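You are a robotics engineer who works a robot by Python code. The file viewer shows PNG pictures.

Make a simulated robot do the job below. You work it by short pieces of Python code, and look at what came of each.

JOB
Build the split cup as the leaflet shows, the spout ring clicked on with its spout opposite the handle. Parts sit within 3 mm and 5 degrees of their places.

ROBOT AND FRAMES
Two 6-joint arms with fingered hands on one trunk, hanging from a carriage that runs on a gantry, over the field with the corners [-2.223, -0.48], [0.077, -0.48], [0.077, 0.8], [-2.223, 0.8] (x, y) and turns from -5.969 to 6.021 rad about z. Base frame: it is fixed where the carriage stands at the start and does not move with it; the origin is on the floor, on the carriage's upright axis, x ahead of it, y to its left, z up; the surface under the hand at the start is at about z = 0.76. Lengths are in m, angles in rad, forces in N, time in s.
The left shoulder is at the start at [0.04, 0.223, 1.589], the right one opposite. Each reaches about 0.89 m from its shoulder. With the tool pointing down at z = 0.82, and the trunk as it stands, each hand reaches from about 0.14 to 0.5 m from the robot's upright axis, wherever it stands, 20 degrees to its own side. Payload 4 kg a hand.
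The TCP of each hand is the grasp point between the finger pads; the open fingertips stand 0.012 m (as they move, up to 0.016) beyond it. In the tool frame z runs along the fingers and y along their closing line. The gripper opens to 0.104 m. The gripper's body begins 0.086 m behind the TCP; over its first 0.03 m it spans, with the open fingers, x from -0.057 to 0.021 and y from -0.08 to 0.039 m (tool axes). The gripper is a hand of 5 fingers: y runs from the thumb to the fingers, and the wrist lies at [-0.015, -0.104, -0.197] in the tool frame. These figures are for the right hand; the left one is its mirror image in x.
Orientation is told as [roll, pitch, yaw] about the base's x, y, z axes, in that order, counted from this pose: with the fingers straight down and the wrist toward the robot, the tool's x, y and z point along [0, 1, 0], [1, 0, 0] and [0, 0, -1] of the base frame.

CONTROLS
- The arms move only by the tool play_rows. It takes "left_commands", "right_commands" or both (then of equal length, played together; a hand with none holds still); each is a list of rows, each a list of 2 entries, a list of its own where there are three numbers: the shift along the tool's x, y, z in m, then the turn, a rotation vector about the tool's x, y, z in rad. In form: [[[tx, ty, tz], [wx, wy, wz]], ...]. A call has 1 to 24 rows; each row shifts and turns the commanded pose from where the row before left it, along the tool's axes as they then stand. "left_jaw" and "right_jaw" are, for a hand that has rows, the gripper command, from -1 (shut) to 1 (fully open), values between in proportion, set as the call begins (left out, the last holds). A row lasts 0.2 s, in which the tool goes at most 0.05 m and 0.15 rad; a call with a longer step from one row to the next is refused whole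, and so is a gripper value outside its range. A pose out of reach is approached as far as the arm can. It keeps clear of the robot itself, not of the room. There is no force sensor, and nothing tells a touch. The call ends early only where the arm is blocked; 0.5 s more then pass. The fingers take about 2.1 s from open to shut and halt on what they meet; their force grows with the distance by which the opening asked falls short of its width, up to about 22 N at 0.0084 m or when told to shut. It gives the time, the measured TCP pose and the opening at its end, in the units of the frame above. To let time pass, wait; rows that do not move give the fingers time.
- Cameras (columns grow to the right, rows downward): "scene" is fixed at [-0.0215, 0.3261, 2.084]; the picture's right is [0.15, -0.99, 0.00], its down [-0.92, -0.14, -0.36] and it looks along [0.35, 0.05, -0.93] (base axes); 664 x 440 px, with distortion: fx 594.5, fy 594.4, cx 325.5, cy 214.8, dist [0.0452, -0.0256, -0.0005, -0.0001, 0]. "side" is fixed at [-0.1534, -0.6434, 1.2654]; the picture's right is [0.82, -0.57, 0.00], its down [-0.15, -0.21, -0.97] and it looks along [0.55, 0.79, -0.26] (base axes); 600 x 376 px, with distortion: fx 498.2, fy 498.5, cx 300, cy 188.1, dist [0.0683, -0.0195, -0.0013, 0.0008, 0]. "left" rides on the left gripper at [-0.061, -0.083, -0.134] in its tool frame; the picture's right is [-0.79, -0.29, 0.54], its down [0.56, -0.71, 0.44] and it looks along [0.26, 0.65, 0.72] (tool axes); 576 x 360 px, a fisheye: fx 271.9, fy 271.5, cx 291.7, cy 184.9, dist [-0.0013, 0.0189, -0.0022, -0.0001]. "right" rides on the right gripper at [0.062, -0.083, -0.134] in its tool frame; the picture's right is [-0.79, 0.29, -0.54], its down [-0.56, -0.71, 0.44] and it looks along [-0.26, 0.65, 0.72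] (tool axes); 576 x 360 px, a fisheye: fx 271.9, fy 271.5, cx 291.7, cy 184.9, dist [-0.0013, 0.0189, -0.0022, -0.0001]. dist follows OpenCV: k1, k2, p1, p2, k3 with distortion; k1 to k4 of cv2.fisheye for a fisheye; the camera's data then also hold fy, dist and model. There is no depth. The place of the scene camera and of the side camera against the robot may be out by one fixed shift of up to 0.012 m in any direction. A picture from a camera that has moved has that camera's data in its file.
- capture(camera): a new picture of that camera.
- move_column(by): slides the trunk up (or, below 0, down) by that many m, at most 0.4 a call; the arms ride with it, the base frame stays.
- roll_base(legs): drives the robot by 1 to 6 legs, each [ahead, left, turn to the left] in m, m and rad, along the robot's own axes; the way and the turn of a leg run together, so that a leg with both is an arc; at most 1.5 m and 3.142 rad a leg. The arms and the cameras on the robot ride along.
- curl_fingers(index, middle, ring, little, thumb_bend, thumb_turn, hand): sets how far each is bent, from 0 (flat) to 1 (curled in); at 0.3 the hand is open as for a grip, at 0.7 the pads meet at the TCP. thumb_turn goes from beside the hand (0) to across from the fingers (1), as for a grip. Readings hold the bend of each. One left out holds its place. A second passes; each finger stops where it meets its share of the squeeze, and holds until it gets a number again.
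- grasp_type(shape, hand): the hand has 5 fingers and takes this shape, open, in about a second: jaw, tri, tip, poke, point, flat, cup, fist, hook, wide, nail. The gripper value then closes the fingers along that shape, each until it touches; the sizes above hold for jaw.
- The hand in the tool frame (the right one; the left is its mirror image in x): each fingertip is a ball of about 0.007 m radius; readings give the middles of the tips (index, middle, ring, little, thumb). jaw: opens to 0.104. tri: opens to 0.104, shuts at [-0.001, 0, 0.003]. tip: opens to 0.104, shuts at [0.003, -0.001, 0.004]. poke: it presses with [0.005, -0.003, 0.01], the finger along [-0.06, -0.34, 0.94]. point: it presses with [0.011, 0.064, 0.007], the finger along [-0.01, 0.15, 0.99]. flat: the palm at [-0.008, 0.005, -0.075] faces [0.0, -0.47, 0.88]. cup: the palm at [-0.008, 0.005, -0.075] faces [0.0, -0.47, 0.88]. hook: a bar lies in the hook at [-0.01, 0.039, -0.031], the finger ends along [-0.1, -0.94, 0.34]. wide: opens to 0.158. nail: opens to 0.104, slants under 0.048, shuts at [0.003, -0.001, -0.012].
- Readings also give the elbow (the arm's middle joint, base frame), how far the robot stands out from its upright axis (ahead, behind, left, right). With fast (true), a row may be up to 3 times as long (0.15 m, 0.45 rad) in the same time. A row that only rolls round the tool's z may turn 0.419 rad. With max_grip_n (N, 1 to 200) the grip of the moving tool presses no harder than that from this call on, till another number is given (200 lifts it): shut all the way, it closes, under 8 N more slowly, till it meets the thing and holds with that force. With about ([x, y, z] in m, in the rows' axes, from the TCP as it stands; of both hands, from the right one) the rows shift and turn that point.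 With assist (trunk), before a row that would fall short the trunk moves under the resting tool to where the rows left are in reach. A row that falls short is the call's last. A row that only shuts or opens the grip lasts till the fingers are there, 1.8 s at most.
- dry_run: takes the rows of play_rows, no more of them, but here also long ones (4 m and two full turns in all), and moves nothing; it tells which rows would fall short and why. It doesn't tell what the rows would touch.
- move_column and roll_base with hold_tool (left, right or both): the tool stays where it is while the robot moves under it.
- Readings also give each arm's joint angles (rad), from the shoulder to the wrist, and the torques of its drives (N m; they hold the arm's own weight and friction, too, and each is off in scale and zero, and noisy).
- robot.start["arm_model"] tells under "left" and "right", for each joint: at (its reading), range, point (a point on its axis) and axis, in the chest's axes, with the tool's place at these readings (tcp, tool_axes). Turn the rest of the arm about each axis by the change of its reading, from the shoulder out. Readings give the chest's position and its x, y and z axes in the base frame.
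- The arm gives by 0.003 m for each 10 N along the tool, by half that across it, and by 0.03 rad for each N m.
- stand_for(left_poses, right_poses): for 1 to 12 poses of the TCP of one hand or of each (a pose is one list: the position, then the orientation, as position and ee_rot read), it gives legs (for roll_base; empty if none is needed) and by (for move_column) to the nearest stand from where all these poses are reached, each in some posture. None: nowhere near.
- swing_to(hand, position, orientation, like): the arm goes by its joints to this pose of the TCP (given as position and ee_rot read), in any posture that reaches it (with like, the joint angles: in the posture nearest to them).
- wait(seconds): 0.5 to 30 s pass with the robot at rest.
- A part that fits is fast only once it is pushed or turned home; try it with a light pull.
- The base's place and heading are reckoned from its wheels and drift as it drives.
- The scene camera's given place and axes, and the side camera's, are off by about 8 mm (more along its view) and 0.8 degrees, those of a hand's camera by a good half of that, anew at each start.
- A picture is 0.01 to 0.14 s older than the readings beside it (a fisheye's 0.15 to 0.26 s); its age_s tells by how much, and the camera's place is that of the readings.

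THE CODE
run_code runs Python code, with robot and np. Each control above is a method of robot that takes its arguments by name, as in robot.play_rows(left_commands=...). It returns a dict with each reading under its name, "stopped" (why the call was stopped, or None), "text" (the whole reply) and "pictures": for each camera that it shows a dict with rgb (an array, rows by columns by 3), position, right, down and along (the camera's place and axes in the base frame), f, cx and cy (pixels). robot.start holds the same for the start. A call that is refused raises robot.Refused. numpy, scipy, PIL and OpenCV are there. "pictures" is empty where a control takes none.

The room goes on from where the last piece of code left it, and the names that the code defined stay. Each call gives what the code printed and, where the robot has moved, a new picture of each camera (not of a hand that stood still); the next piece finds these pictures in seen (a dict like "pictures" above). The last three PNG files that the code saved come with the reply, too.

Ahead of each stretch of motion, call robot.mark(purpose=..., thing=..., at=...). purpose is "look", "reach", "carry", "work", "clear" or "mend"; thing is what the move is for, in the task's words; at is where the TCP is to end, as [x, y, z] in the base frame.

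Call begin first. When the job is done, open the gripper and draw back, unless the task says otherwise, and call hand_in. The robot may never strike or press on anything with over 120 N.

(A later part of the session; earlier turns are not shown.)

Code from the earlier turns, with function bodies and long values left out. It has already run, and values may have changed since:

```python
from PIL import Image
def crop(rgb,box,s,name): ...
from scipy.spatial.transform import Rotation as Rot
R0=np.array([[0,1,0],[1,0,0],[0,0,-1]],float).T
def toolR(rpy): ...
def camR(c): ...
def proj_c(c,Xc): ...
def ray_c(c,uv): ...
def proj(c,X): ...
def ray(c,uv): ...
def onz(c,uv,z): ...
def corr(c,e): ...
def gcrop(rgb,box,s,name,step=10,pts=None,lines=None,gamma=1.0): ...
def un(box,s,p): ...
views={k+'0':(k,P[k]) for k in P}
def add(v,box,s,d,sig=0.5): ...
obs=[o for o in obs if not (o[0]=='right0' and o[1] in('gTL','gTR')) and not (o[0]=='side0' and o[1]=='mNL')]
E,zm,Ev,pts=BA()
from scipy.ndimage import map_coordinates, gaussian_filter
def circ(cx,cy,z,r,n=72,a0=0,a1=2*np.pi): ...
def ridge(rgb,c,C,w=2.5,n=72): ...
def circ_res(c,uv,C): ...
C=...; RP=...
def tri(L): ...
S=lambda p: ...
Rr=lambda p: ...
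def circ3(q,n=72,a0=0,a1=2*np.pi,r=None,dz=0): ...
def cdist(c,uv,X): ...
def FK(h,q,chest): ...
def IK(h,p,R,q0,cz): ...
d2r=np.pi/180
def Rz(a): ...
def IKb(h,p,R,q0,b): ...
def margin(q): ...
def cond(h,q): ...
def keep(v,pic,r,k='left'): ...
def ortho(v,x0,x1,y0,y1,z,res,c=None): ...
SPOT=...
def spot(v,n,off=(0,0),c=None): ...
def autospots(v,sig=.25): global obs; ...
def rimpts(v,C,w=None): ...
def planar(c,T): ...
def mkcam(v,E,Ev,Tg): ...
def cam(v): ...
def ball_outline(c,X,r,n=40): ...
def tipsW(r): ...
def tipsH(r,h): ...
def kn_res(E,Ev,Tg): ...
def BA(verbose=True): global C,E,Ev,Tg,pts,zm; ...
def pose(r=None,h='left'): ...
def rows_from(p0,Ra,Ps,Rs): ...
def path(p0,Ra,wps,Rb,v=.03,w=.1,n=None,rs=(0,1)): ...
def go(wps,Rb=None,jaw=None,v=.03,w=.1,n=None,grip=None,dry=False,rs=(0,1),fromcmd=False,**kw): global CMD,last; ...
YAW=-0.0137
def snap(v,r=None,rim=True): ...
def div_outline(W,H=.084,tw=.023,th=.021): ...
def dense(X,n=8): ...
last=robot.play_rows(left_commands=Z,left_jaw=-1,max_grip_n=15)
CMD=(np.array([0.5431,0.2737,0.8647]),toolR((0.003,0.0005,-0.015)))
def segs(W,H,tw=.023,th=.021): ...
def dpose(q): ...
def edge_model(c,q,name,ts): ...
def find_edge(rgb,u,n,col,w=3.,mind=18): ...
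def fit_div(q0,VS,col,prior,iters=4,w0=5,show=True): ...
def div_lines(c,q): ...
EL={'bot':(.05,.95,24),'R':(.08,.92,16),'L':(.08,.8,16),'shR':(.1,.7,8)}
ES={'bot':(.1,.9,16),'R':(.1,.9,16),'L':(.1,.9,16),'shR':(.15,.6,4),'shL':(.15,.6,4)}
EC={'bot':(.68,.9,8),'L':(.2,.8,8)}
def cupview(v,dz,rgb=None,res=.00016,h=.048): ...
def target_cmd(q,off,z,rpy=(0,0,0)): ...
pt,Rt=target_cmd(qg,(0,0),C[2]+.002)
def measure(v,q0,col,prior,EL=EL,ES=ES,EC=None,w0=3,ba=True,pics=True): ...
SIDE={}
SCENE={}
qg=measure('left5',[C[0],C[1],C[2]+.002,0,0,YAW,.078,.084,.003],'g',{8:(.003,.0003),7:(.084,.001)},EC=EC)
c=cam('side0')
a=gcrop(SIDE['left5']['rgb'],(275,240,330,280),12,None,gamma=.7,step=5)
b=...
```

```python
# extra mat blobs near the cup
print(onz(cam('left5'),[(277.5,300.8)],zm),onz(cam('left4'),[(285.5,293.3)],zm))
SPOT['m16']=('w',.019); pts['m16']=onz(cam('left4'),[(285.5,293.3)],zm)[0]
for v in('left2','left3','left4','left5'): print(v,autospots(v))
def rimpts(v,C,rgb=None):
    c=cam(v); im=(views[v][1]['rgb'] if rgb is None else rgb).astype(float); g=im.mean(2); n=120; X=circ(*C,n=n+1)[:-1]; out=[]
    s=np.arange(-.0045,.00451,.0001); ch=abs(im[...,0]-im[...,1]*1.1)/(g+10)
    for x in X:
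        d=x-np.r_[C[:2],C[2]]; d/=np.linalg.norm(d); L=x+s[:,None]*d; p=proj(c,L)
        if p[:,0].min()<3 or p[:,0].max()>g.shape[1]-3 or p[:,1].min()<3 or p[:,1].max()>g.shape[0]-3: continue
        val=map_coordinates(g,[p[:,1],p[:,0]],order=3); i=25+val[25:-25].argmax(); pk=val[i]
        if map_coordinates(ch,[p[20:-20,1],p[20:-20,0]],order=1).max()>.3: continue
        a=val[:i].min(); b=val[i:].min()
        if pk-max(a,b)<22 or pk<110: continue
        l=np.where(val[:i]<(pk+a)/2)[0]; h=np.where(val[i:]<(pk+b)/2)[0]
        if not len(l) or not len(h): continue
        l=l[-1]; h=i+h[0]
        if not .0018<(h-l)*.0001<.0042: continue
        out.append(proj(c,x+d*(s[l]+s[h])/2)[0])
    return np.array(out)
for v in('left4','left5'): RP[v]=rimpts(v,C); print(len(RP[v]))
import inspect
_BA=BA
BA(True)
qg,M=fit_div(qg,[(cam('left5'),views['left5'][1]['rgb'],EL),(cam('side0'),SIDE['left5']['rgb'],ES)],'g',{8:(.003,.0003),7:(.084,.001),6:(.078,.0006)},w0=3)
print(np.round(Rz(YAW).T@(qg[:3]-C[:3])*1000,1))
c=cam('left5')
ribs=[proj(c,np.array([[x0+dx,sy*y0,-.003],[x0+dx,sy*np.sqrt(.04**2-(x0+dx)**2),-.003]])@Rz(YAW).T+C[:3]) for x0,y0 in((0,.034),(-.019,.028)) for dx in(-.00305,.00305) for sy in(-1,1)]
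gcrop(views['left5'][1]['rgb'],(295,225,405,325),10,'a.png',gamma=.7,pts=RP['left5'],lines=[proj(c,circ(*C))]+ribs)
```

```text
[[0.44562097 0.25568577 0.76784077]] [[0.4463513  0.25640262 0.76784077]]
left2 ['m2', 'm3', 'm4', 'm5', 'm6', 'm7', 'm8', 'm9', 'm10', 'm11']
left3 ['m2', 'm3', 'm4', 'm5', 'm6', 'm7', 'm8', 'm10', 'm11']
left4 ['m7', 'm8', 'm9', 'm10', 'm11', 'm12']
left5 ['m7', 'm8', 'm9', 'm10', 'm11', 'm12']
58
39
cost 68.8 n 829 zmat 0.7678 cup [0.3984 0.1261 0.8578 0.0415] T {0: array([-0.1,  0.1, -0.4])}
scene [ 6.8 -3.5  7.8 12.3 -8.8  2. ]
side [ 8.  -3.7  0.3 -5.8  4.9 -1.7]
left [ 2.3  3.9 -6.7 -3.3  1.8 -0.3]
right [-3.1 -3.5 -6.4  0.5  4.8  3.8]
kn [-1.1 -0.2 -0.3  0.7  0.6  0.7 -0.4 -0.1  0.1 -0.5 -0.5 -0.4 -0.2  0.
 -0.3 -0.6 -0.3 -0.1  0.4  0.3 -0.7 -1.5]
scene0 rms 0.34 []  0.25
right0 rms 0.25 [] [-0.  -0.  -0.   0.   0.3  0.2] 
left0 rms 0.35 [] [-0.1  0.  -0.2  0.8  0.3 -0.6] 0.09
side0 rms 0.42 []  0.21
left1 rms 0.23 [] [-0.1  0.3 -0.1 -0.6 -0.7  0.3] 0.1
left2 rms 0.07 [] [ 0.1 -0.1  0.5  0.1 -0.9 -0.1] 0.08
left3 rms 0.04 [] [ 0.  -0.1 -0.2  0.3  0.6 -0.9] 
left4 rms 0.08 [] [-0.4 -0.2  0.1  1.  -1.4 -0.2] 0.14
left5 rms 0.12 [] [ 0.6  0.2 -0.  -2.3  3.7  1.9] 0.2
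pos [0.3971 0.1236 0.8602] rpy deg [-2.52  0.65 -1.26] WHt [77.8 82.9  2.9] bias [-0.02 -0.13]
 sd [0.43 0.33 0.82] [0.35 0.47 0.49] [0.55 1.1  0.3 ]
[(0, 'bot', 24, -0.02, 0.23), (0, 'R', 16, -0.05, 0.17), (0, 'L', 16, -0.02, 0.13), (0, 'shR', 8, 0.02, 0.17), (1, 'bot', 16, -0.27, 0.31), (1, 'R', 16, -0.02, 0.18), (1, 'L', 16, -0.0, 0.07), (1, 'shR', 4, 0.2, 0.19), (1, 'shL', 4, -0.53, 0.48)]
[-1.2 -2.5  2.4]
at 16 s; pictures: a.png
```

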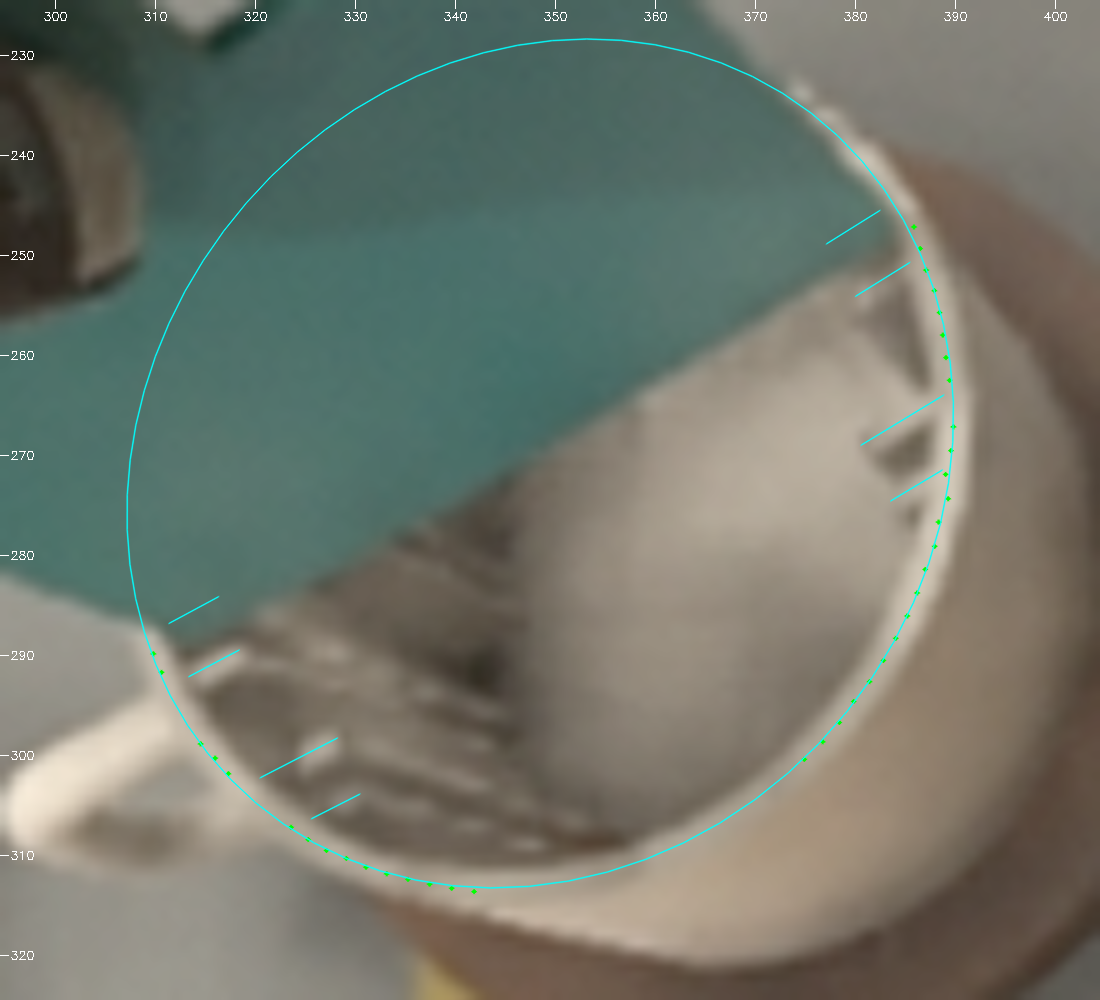

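```python
pt,Rt=target_cmd(qg,(0,0),C[2]+.001); print(pt-CMD[0],Rot.from_matrix(Rt@R0.T).as_euler('xyz'))
robot.mark(purpose='carry',thing='green divider',at=pt.tolist())
go([pt],Rt,fromcmd=True,n=3); print(last['left_fingertips'],last['left_bend'])
PG={8:(.003,.0003),7:(.084,.001),6:(.078,.0006)}
qg=measure('left6',[C[0],C[1],C[2]+.001,0,0,YAW,.078,.084,.003],'g',PG,EC=EC)
```

```text
[ 4.91054763e-05 -1.81514453e-03 -1.31574381e-03] [ 0.00091583 -0.0706921  -0.03509033]
t 16.7 stop None pos [0.3986, 0.1247, 0.9556] rot [0.003, -0.074, -0.029] w 0.0001 chest z 1.4889 err mm [ 0.2 -0.7 -1.1]
[[-0.0068, 0.0038, 0.0042], [0.0099, 0.0046, 0.004], [0.0276, -0.0044, -0.0651], [0.0436, -0.0072, -0.0705], [0.0001, -0.008, 0.0029]] [0.71, 0.71, 1.0, 1.0, 0.69, 1.0]
Traceback (most recent call last):
  File "code26", line 3, in measure
    snap(v); BA(False)
    ~~~~^^^
  File "code18", line 5, in snap
    keep(v,pic,r); g=autospots(v)
                     ~~~~~~~~~^^^
  File "code13", line 22, in autospots
    p=spot(v,n)
  File "code13", line 5, in spot
    c=c or cam(v); kind,rad=SPOT[n]; ctr=pts[n][:2]+off
                                         ~~~^^^
KeyError: 'm16'
at 17 s; pictures: scene, side
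```

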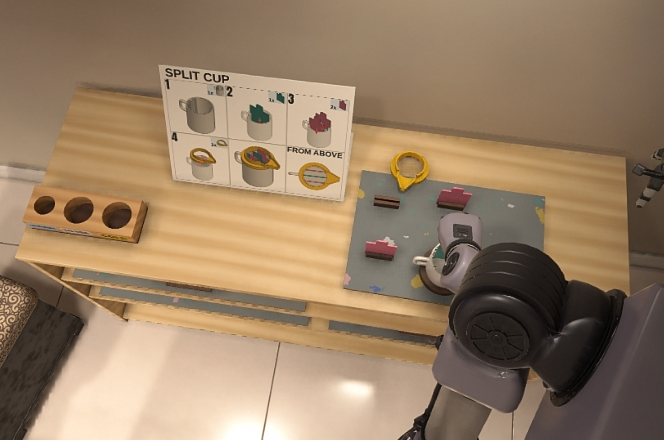

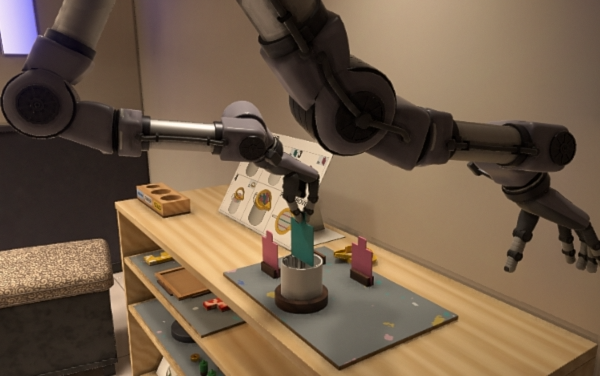

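```python
SPOT.pop('m16',None)
qg=measure('left6',[C[0],C[1],C[2]+.001,0,0,YAW,.078,.084,.003],'g',PG,EC=EC)
```

```text
left6 ['m7', 'm8', 'm9', 'm10', 'm11', 'm12'] 50
pos [0.3997 0.1252 0.8579] rpy deg [-0.   -0.65 -1.27] WHt [78.2 83.4  3. ] bias [-0.01 -0.02  0.16]
 sd [0.39 0.29 0.74] [0.33 0.42 0.36] [0.4  0.96 0.28]
[(0, 'bot', 24, 0.06, 0.19), (0, 'R', 16, -0.03, 0.18), (0, 'L', 16, -0.02, 0.11), (0, 'shR', 8, -0.04, 0.18), (1, 'bot', 16, -0.23, 0.26), (1, 'R', 16, 0.02, 0.15), (1, 'L', 16, -0.07, 0.08), (1, 'shR', 4, 0.47, 0.07), (1, 'shL', 3, -0.53, 0.7), (2, 'bot', 6, 0.06, 0.12), (2, 'L', 7, 0.31, 0.49)]
cup [0.3985 0.1261 0.858  0.0414] Ev [ 0.2 -0.  -0.7  1.1  1.8 -1. ] rim res 0.18
rel centre [ 1.2 -0.9 -0.1] Lcorner [ 1.5 38.2 -0.1] Rcorner [  0.8 -40.   -0.1] yaw err -0.48
at 17 s; pictures: a.png, b.png, c.png
```

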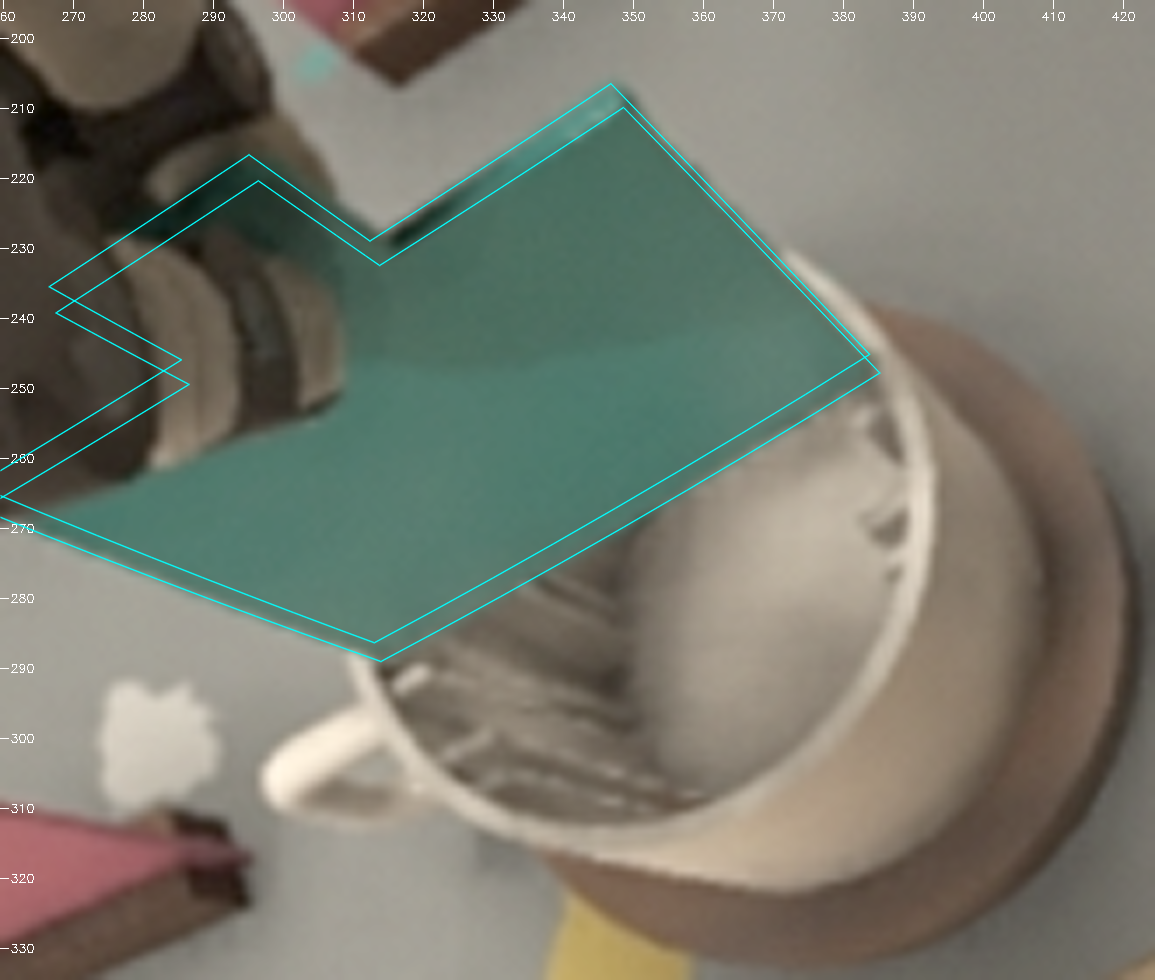

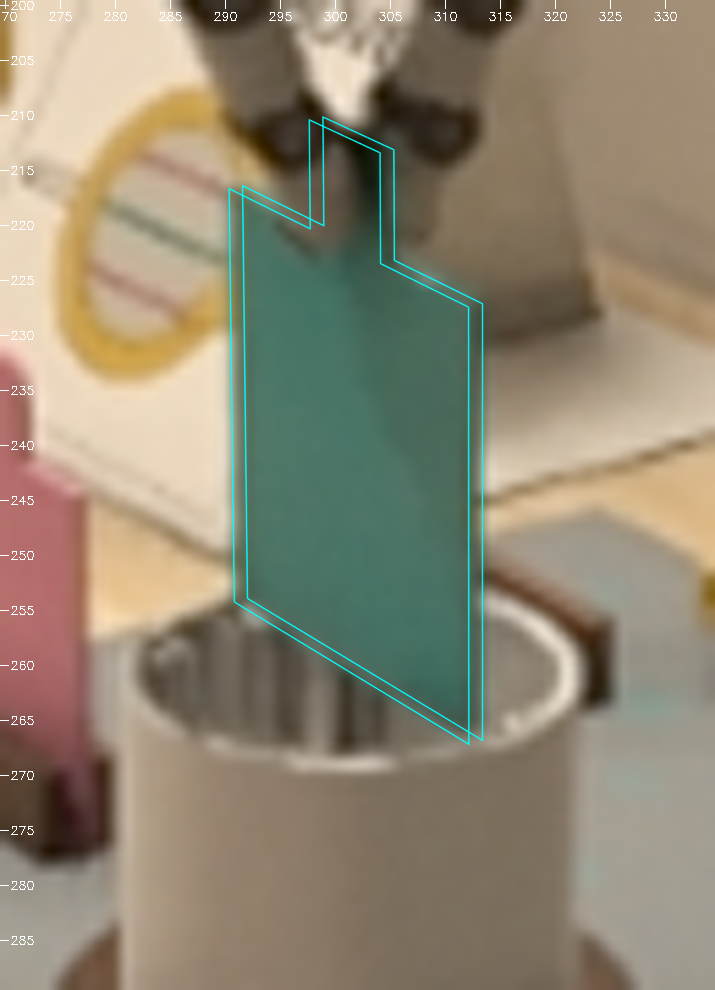

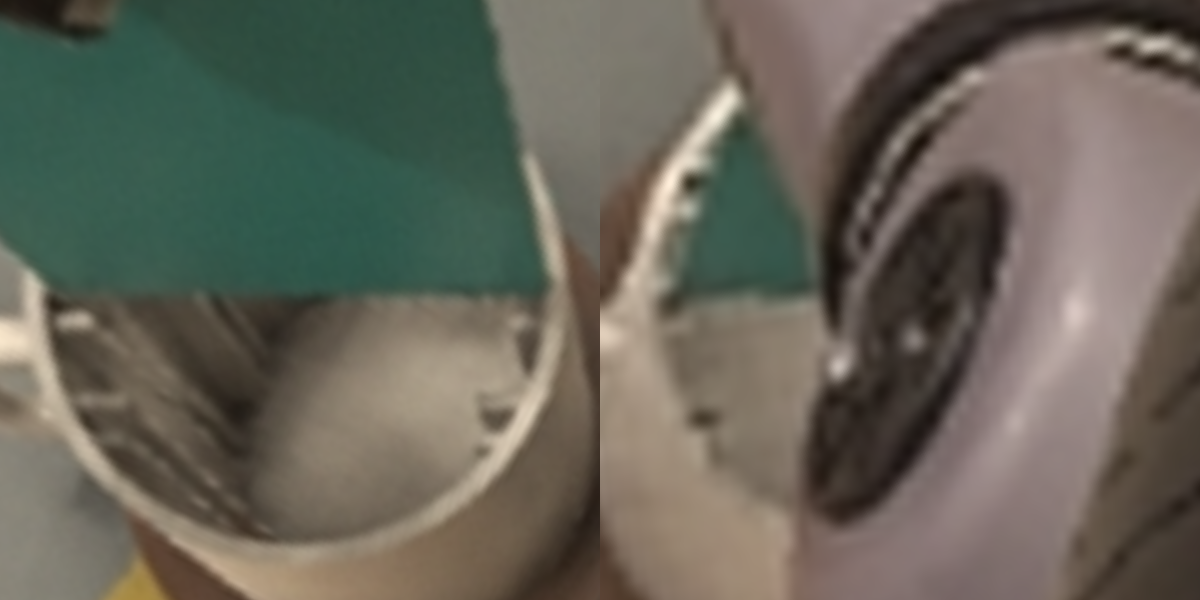

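```python
def nudge(d,rv=(0,0,0),n=2,about=None,**kw):
    D=Rot.from_rotvec(np.array(rv)*d2r).as_matrix(); p=CMD[0]
    if about is not None: p=about+D@(p-about)
    return go([p+Rz(YAW)@np.array(d)/1000],D@CMD[1],fromcmd=True,n=n,**kw)
nudge((-1.1,.9,-1.5),(0,0,.4))
qg=measure('left7',[C[0],C[1],C[2]-.001,0,0,YAW,.078,.084,.003],'g',PG,EC=EC)
```

```text
t 17.2 stop None pos [0.3967, 0.125, 0.9543] rot [0.003, -0.074, -0.031] w 0.0001 chest z 1.4889 err mm [-0.7 -1.3 -0.9]
left7 ['m7', 'm8', 'm9', 'm10', 'm11', 'm12'] 51
pos [0.399  0.1253 0.8571] rpy deg [-0.12 -0.44 -0.51] WHt [77.9 84.   2.7] bias [-0.28 -0.14  0.37]
 sd [0.52 0.32 0.82] [0.34 0.48 0.42] [0.54 0.85 0.57]
[(0, 'bot', 24, -0.38, 0.26), (0, 'R', 16, 0.06, 0.22), (0, 'L', 16, -0.09, 0.11), (0, 'shR', 8, 0.13, 0.14), (1, 'bot', 16, 0.22, 0.24), (1, 'R', 16, -0.62, 0.18), (1, 'L', 16, 0.35, 0.1), (1, 'shR', 4, -0.42, 0.09), (1, 'shL', 4, -1.15, 0.75), (2, 'bot', 6, 0.11, 0.11), (2, 'L', 6, 0.09, 0.68)]
cup [0.3985 0.1263 0.858  0.0414] Ev [ 0.3 -0.9  0.2  0.9 -0.4 -0.9] rim res 0.17
rel centre [ 0.5 -1.  -0.8] Lcorner [ 0.3 38.  -0.9] Rcorner [  0.7 -39.9  -0.7] yaw err 0.27
at 17 s; pictures: scene, side, a.png, b.png, c.png
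```

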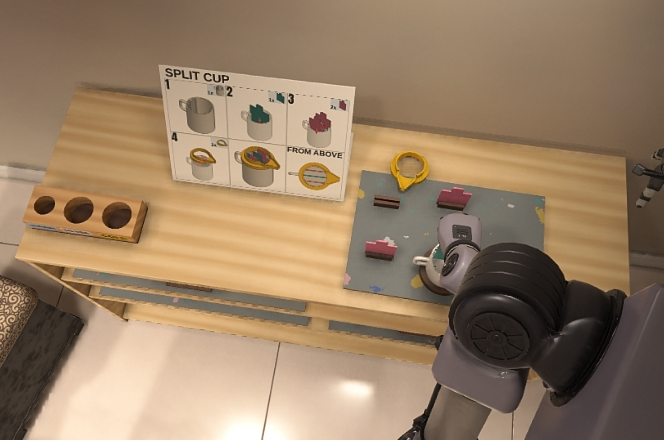

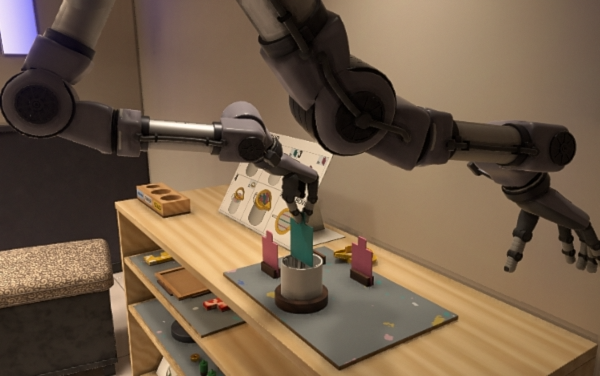

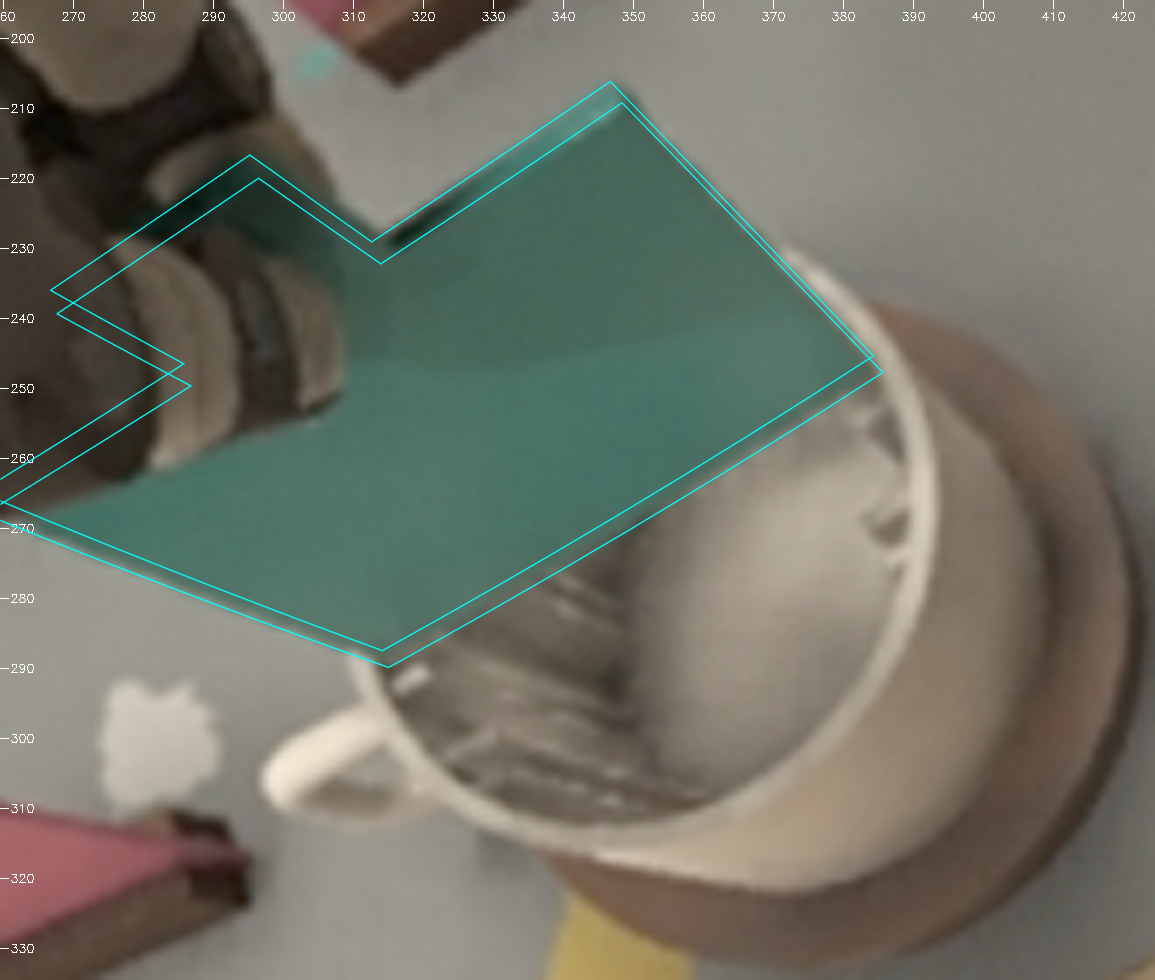

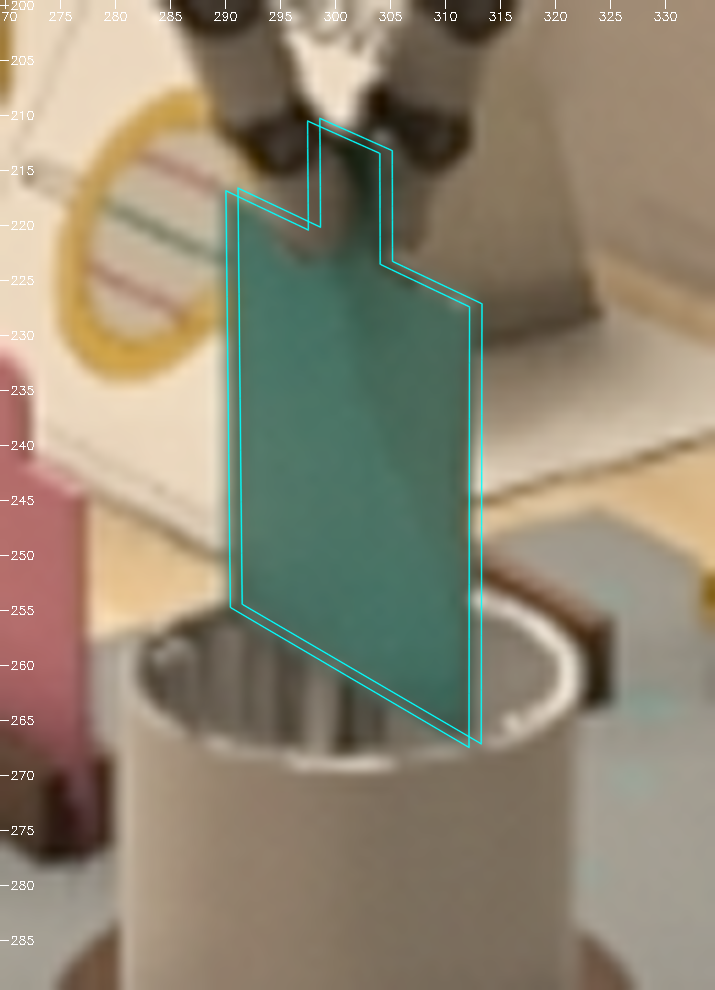

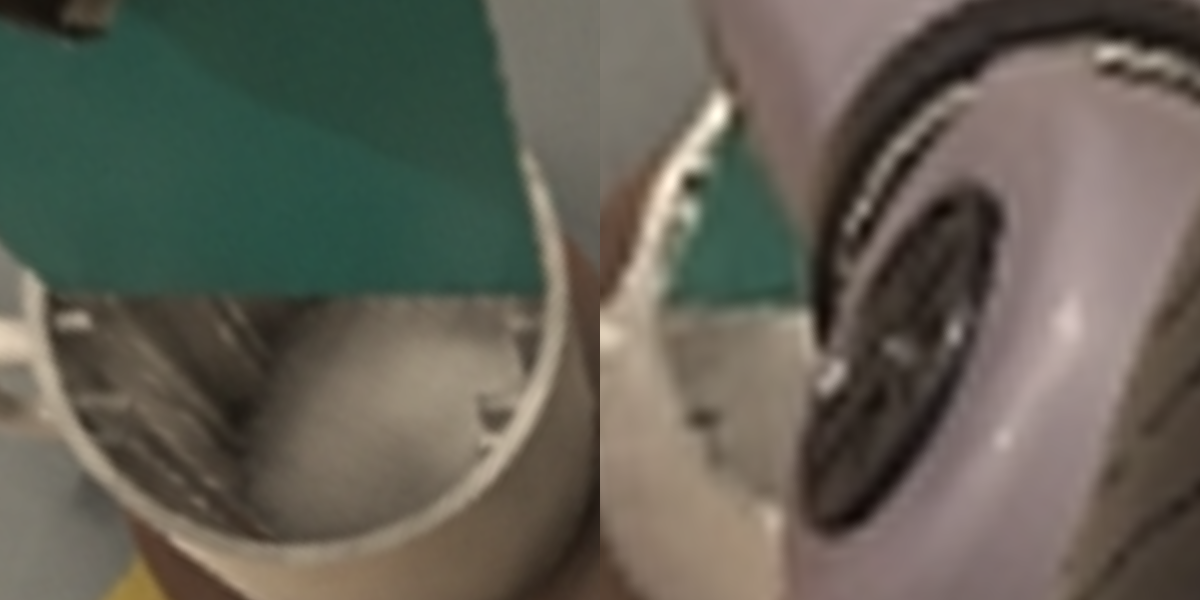

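```python
old=views['left7'][1]
r=robot.capture(camera='left'); print({k:v for k,v in r.items() if k!='pictures'})
print(old['position'],r['pictures']['left']['position'],np.abs(old['rgb'].astype(int)-r['pictures']['left']['rgb']).mean(),np.abs(views['left6'][1]['rgb'].astype(int)-old['rgb']).mean())
qg=measure('left7',[C[0],C[1],C[2]-.001,0,0,YAW,.078,.084,.003],'g',PG,EC=EC,pics=False)
Image.fromarray(np.hstack([cupview('left6',-.003)[0],cupview('left7',-.003)[0]])).save('c.png')
```

```text
{'stopped': None, 'text': 'taken', 'taken': ''}
[0.3039 0.0675 1.0818] [0.3039 0.0675 1.0818] 4.741954411008231 8.791351594650205
left7 ['m7', 'm8', 'm9', 'm10', 'm11', 'm12'] 50
pos [0.399  0.1252 0.8571] rpy deg [-0.15 -0.43 -0.54] WHt [77.9 84.1  2.7] bias [-0.27 -0.11  0.36]
 sd [0.53 0.31 0.83] [0.34 0.48 0.42] [0.52 0.86 0.58]
[(0, 'bot', 24, -0.4, 0.28), (0, 'R', 16, 0.05, 0.22), (0, 'L', 16, -0.1, 0.11), (0, 'shR', 8, 0.13, 0.16), (1, 'bot', 16, 0.17, 0.26), (1, 'R', 16, -0.69, 0.19), (1, 'L', 16, 0.37, 0.11), (1, 'shR', 4, -0.45, 0.13), (1, 'shL', 4, -1.14, 0.82), (2, 'bot', 5, 0.1, 0.1), (2, 'L', 6, 0.1, 0.67)]
cup [0.3985 0.1263 0.8579 0.0414] Ev [ 0.3 -1.   0.3  0.7 -0.3 -1. ] rim res 0.16
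rel centre [ 0.6 -1.1 -0.9] Lcorner [ 0.4 37.9 -1. ] Rcorner [  0.7 -40.   -0.8] yaw err 0.25
at 17 s; pictures: c.png
```

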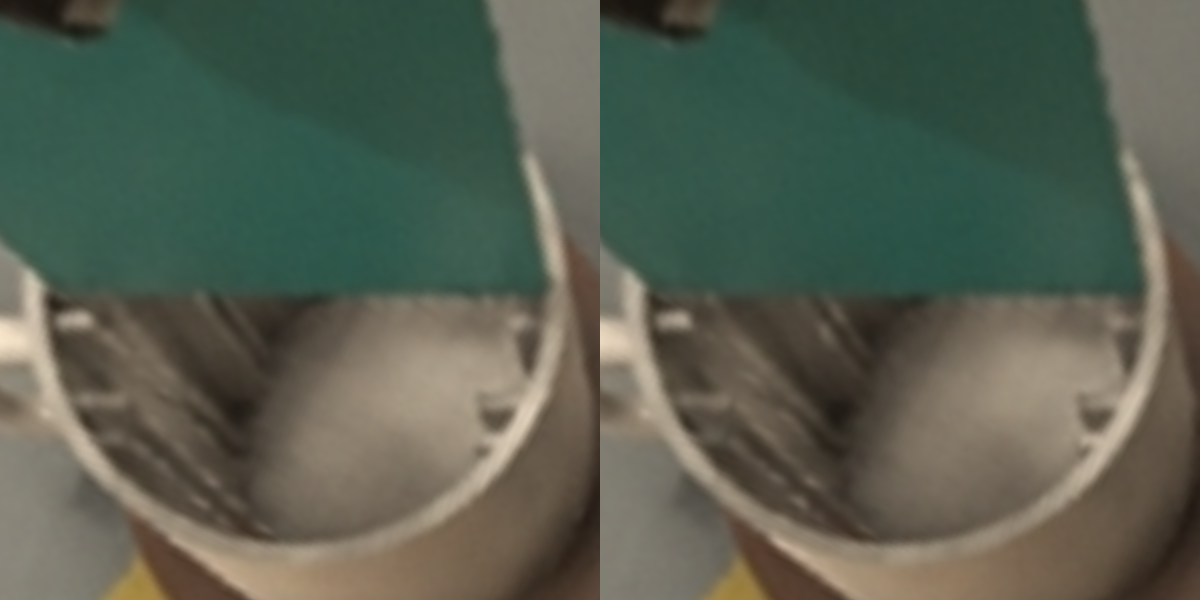

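```python
def dropview(v):
    global obs
    obs=[o for o in obs if o[0]!=v]; RP.pop(v,None)
for v in('left5','left6','left7'): dropview(v)
def rest():
    global last
    last=robot.wait(seconds=.5); print('rest',last['left_position'],last['left_ee_rot'],last['left_width'])
rest()
qg=measure('left7',[C[0],C[1],C[2]-.001,0,0,YAW,.078,.084,.003],'g',PG,EC=EC)
```

```text
rest [0.3968, 0.125, 0.9544] [0.003, -0.074, -0.031] 0.0001
left7 ['m7', 'm8', 'm9', 'm10', 'm11', 'm12'] 43
pos [0.3983 0.126  0.8562] rpy deg [-0.38 -0.32 -0.94] WHt [78.2 83.   2.9] bias [ 0.01 -0.2   0.05]
 sd [0.42 0.31 0.84] [0.36 0.46 0.38] [0.42 1.12 0.29]
[(0, 'bot', 24, -0.08, 0.21), (0, 'R', 16, -0.06, 0.28), (0, 'L', 16, 0.01, 0.14), (0, 'shR', 8, -0.0, 0.1), (1, 'bot', 16, -0.2, 0.22), (1, 'R', 16, -0.02, 0.16), (1, 'L', 16, -0.01, 0.07), (1, 'shR', 4, 0.45, 0.17), (1, 'shL', 3, -0.46, 0.57), (2, 'bot', 6, 0.0, 0.11), (2, 'L', 7, 0.17, 0.59)]
cup [0.3983 0.1262 0.8578 0.0415] Ev [ 0.6  0.1 -0.1 -1.2  1.  -0.3] rim res 0.15
rel centre [-0.  -0.1 -1.6] Lcorner [ 0.1 39.  -1.9] Rcorner [ -0.1 -39.2  -1.4] yaw err -0.16
at 18 s; pictures: scene, side, a.png, b.png, c.png
```

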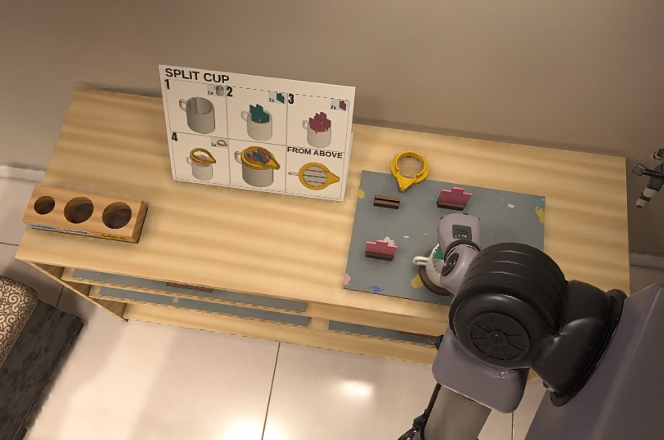

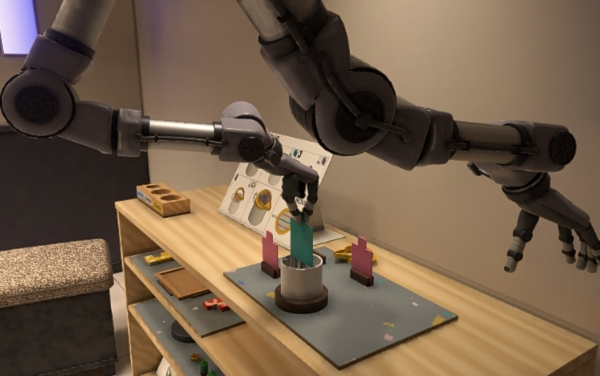

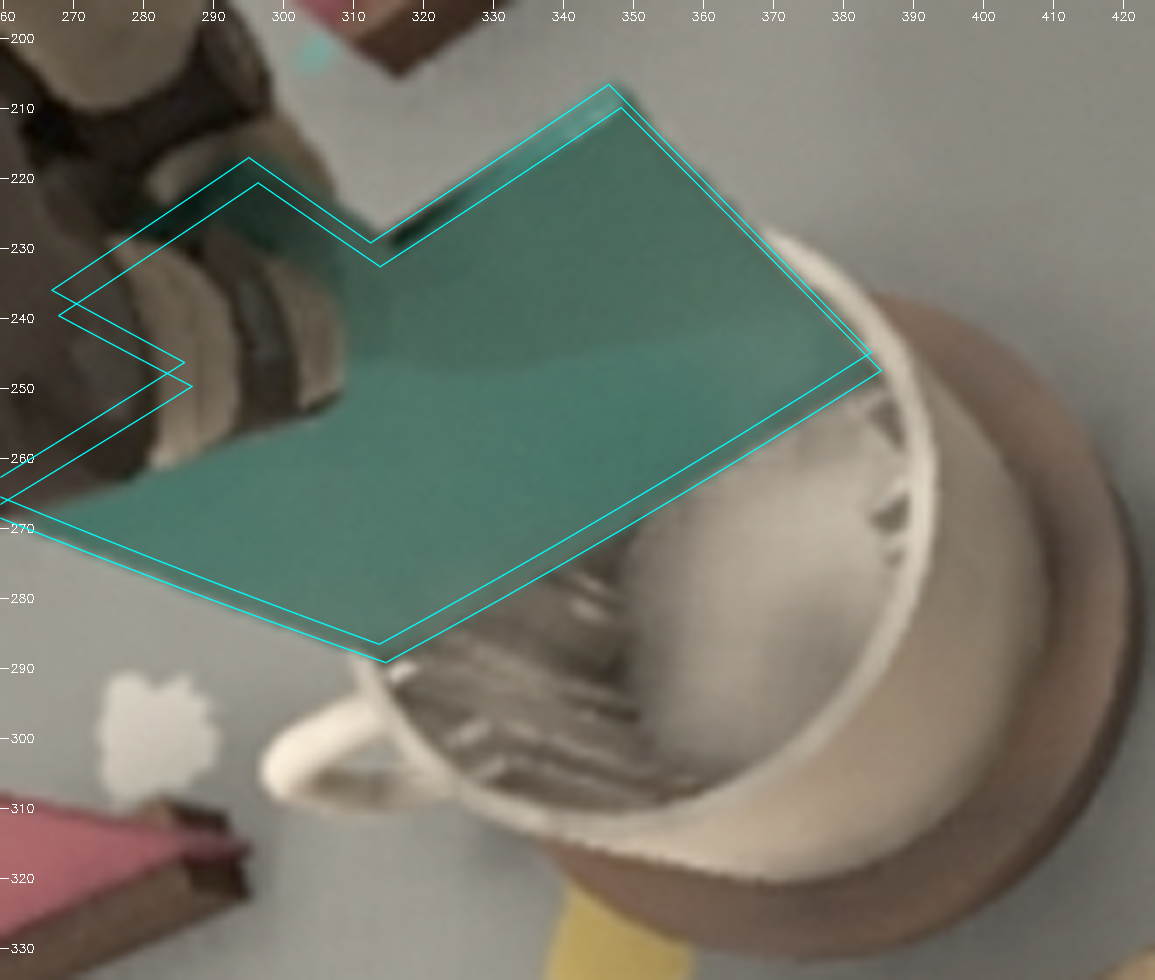

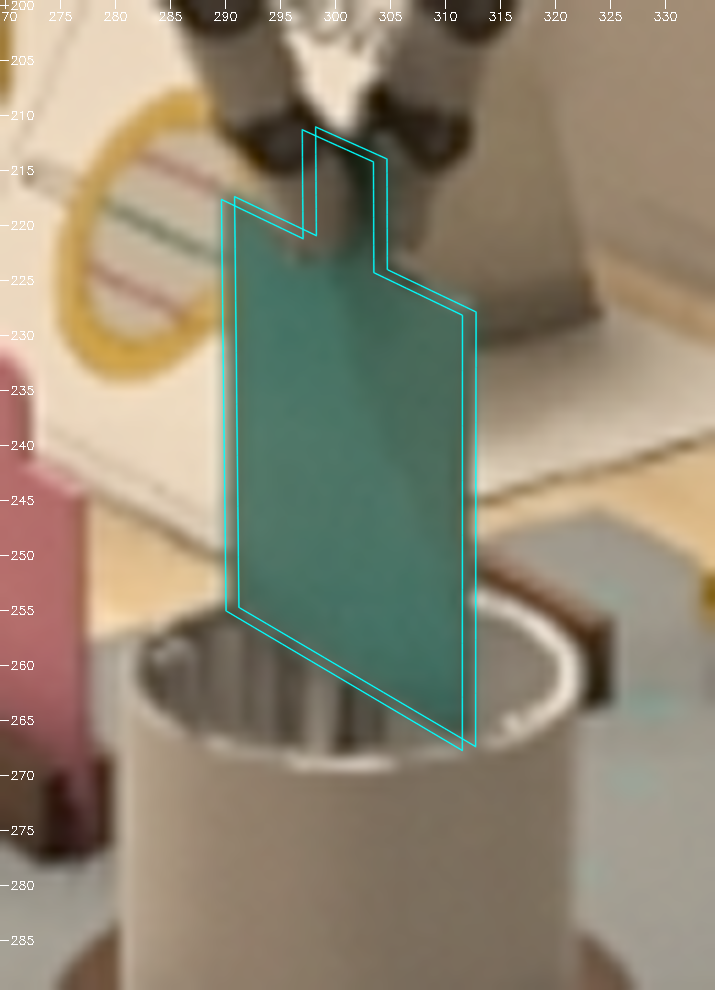

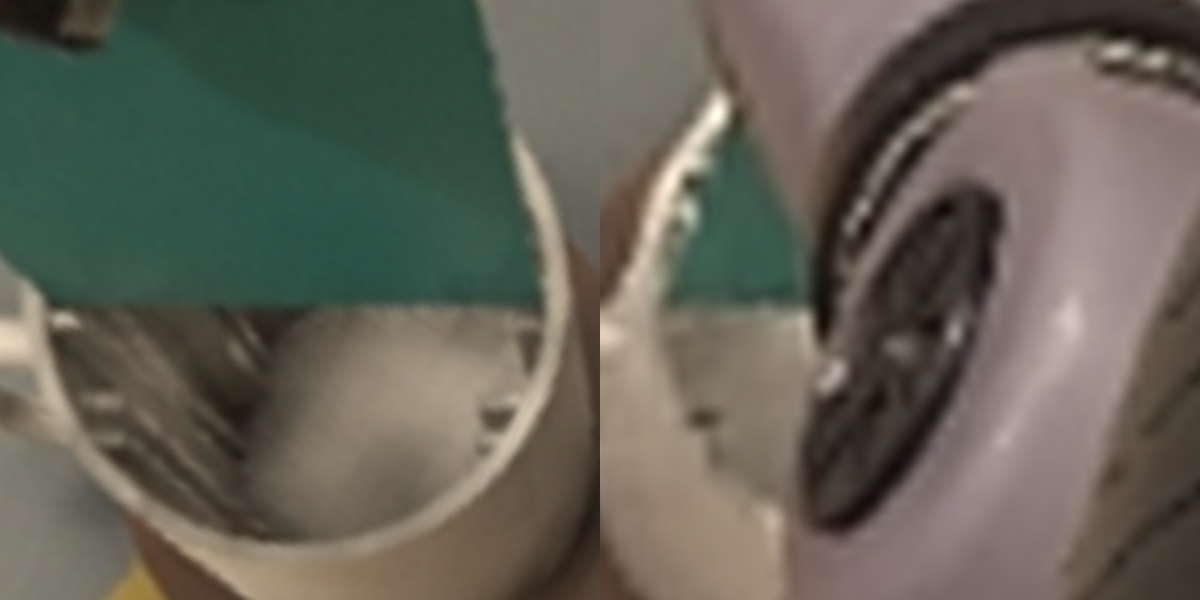

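```python
robot.mark(purpose='carry',thing='green divider',at=(CMD[0]+[0,0,-.083]).tolist())
nudge((0,0,-8),n=4); rest()
EL2={'bot':(.25,.8,20),'R':(.25,.92,16),'L':(.2,.8,16),'shR':(.1,.7,8)}
ES2={'R':(.25,.9,16),'L':(.2,.9,16),'shR':(.15,.6,4),'shL':(.15,.5,3),'bot':(.4,.8,8)}
qg=measure('left8',[C[0],C[1],C[2]-.0096,0,0,YAW,.078,.084,.003],'g',PG,EL=EL2,ES=ES2)
```

```text
t 18.8 stop None pos [0.3982, 0.1242, 0.9446] rot [0.003, -0.074, -0.031] w 0.0001 chest z 1.4889 err mm [ 0.8 -2.1 -2.6]
rest [0.3982, 0.1241, 0.9447] [0.003, -0.074, -0.031] 0.0001
left8 ['m7', 'm8', 'm9', 'm10', 'm11', 'm12'] 52
pos [0.3989 0.1256 0.8486] rpy deg [-0.33 -1.18 -1.45] WHt [77.8 83.4  2.9] bias [-0.01 -0.06]
 sd [0.5  0.43 0.87] [0.43 0.46 0.53] [0.57 1.1  0.3 ]
[(0, 'bot', 20, 0.07, 0.16), (0, 'R', 16, -0.07, 0.3), (0, 'L', 16, 0.01, 0.08), (0, 'shR', 8, 0.0, 0.14), (1, 'R', 16, 0.01, 0.15), (1, 'L', 16, -0.06, 0.09), (1, 'shR', 4, 0.46, 0.27), (1, 'shL', 2, -0.64, 0.25), (1, 'bot', 8, -0.19, 0.09)]
cup [0.3984 0.1261 0.8579 0.0414] Ev [ 0.   0.1 -0.3 -1.1  0.5  0.1] rim res 0.17
rel centre [ 0.5 -0.6 -9.2] Lcorner [ 1.  38.4 -9.5] Rcorner [  0.  -39.5  -9. ] yaw err -0.67
at 19 s; pictures: scene, left, side, a.png, b.png, c.png
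```

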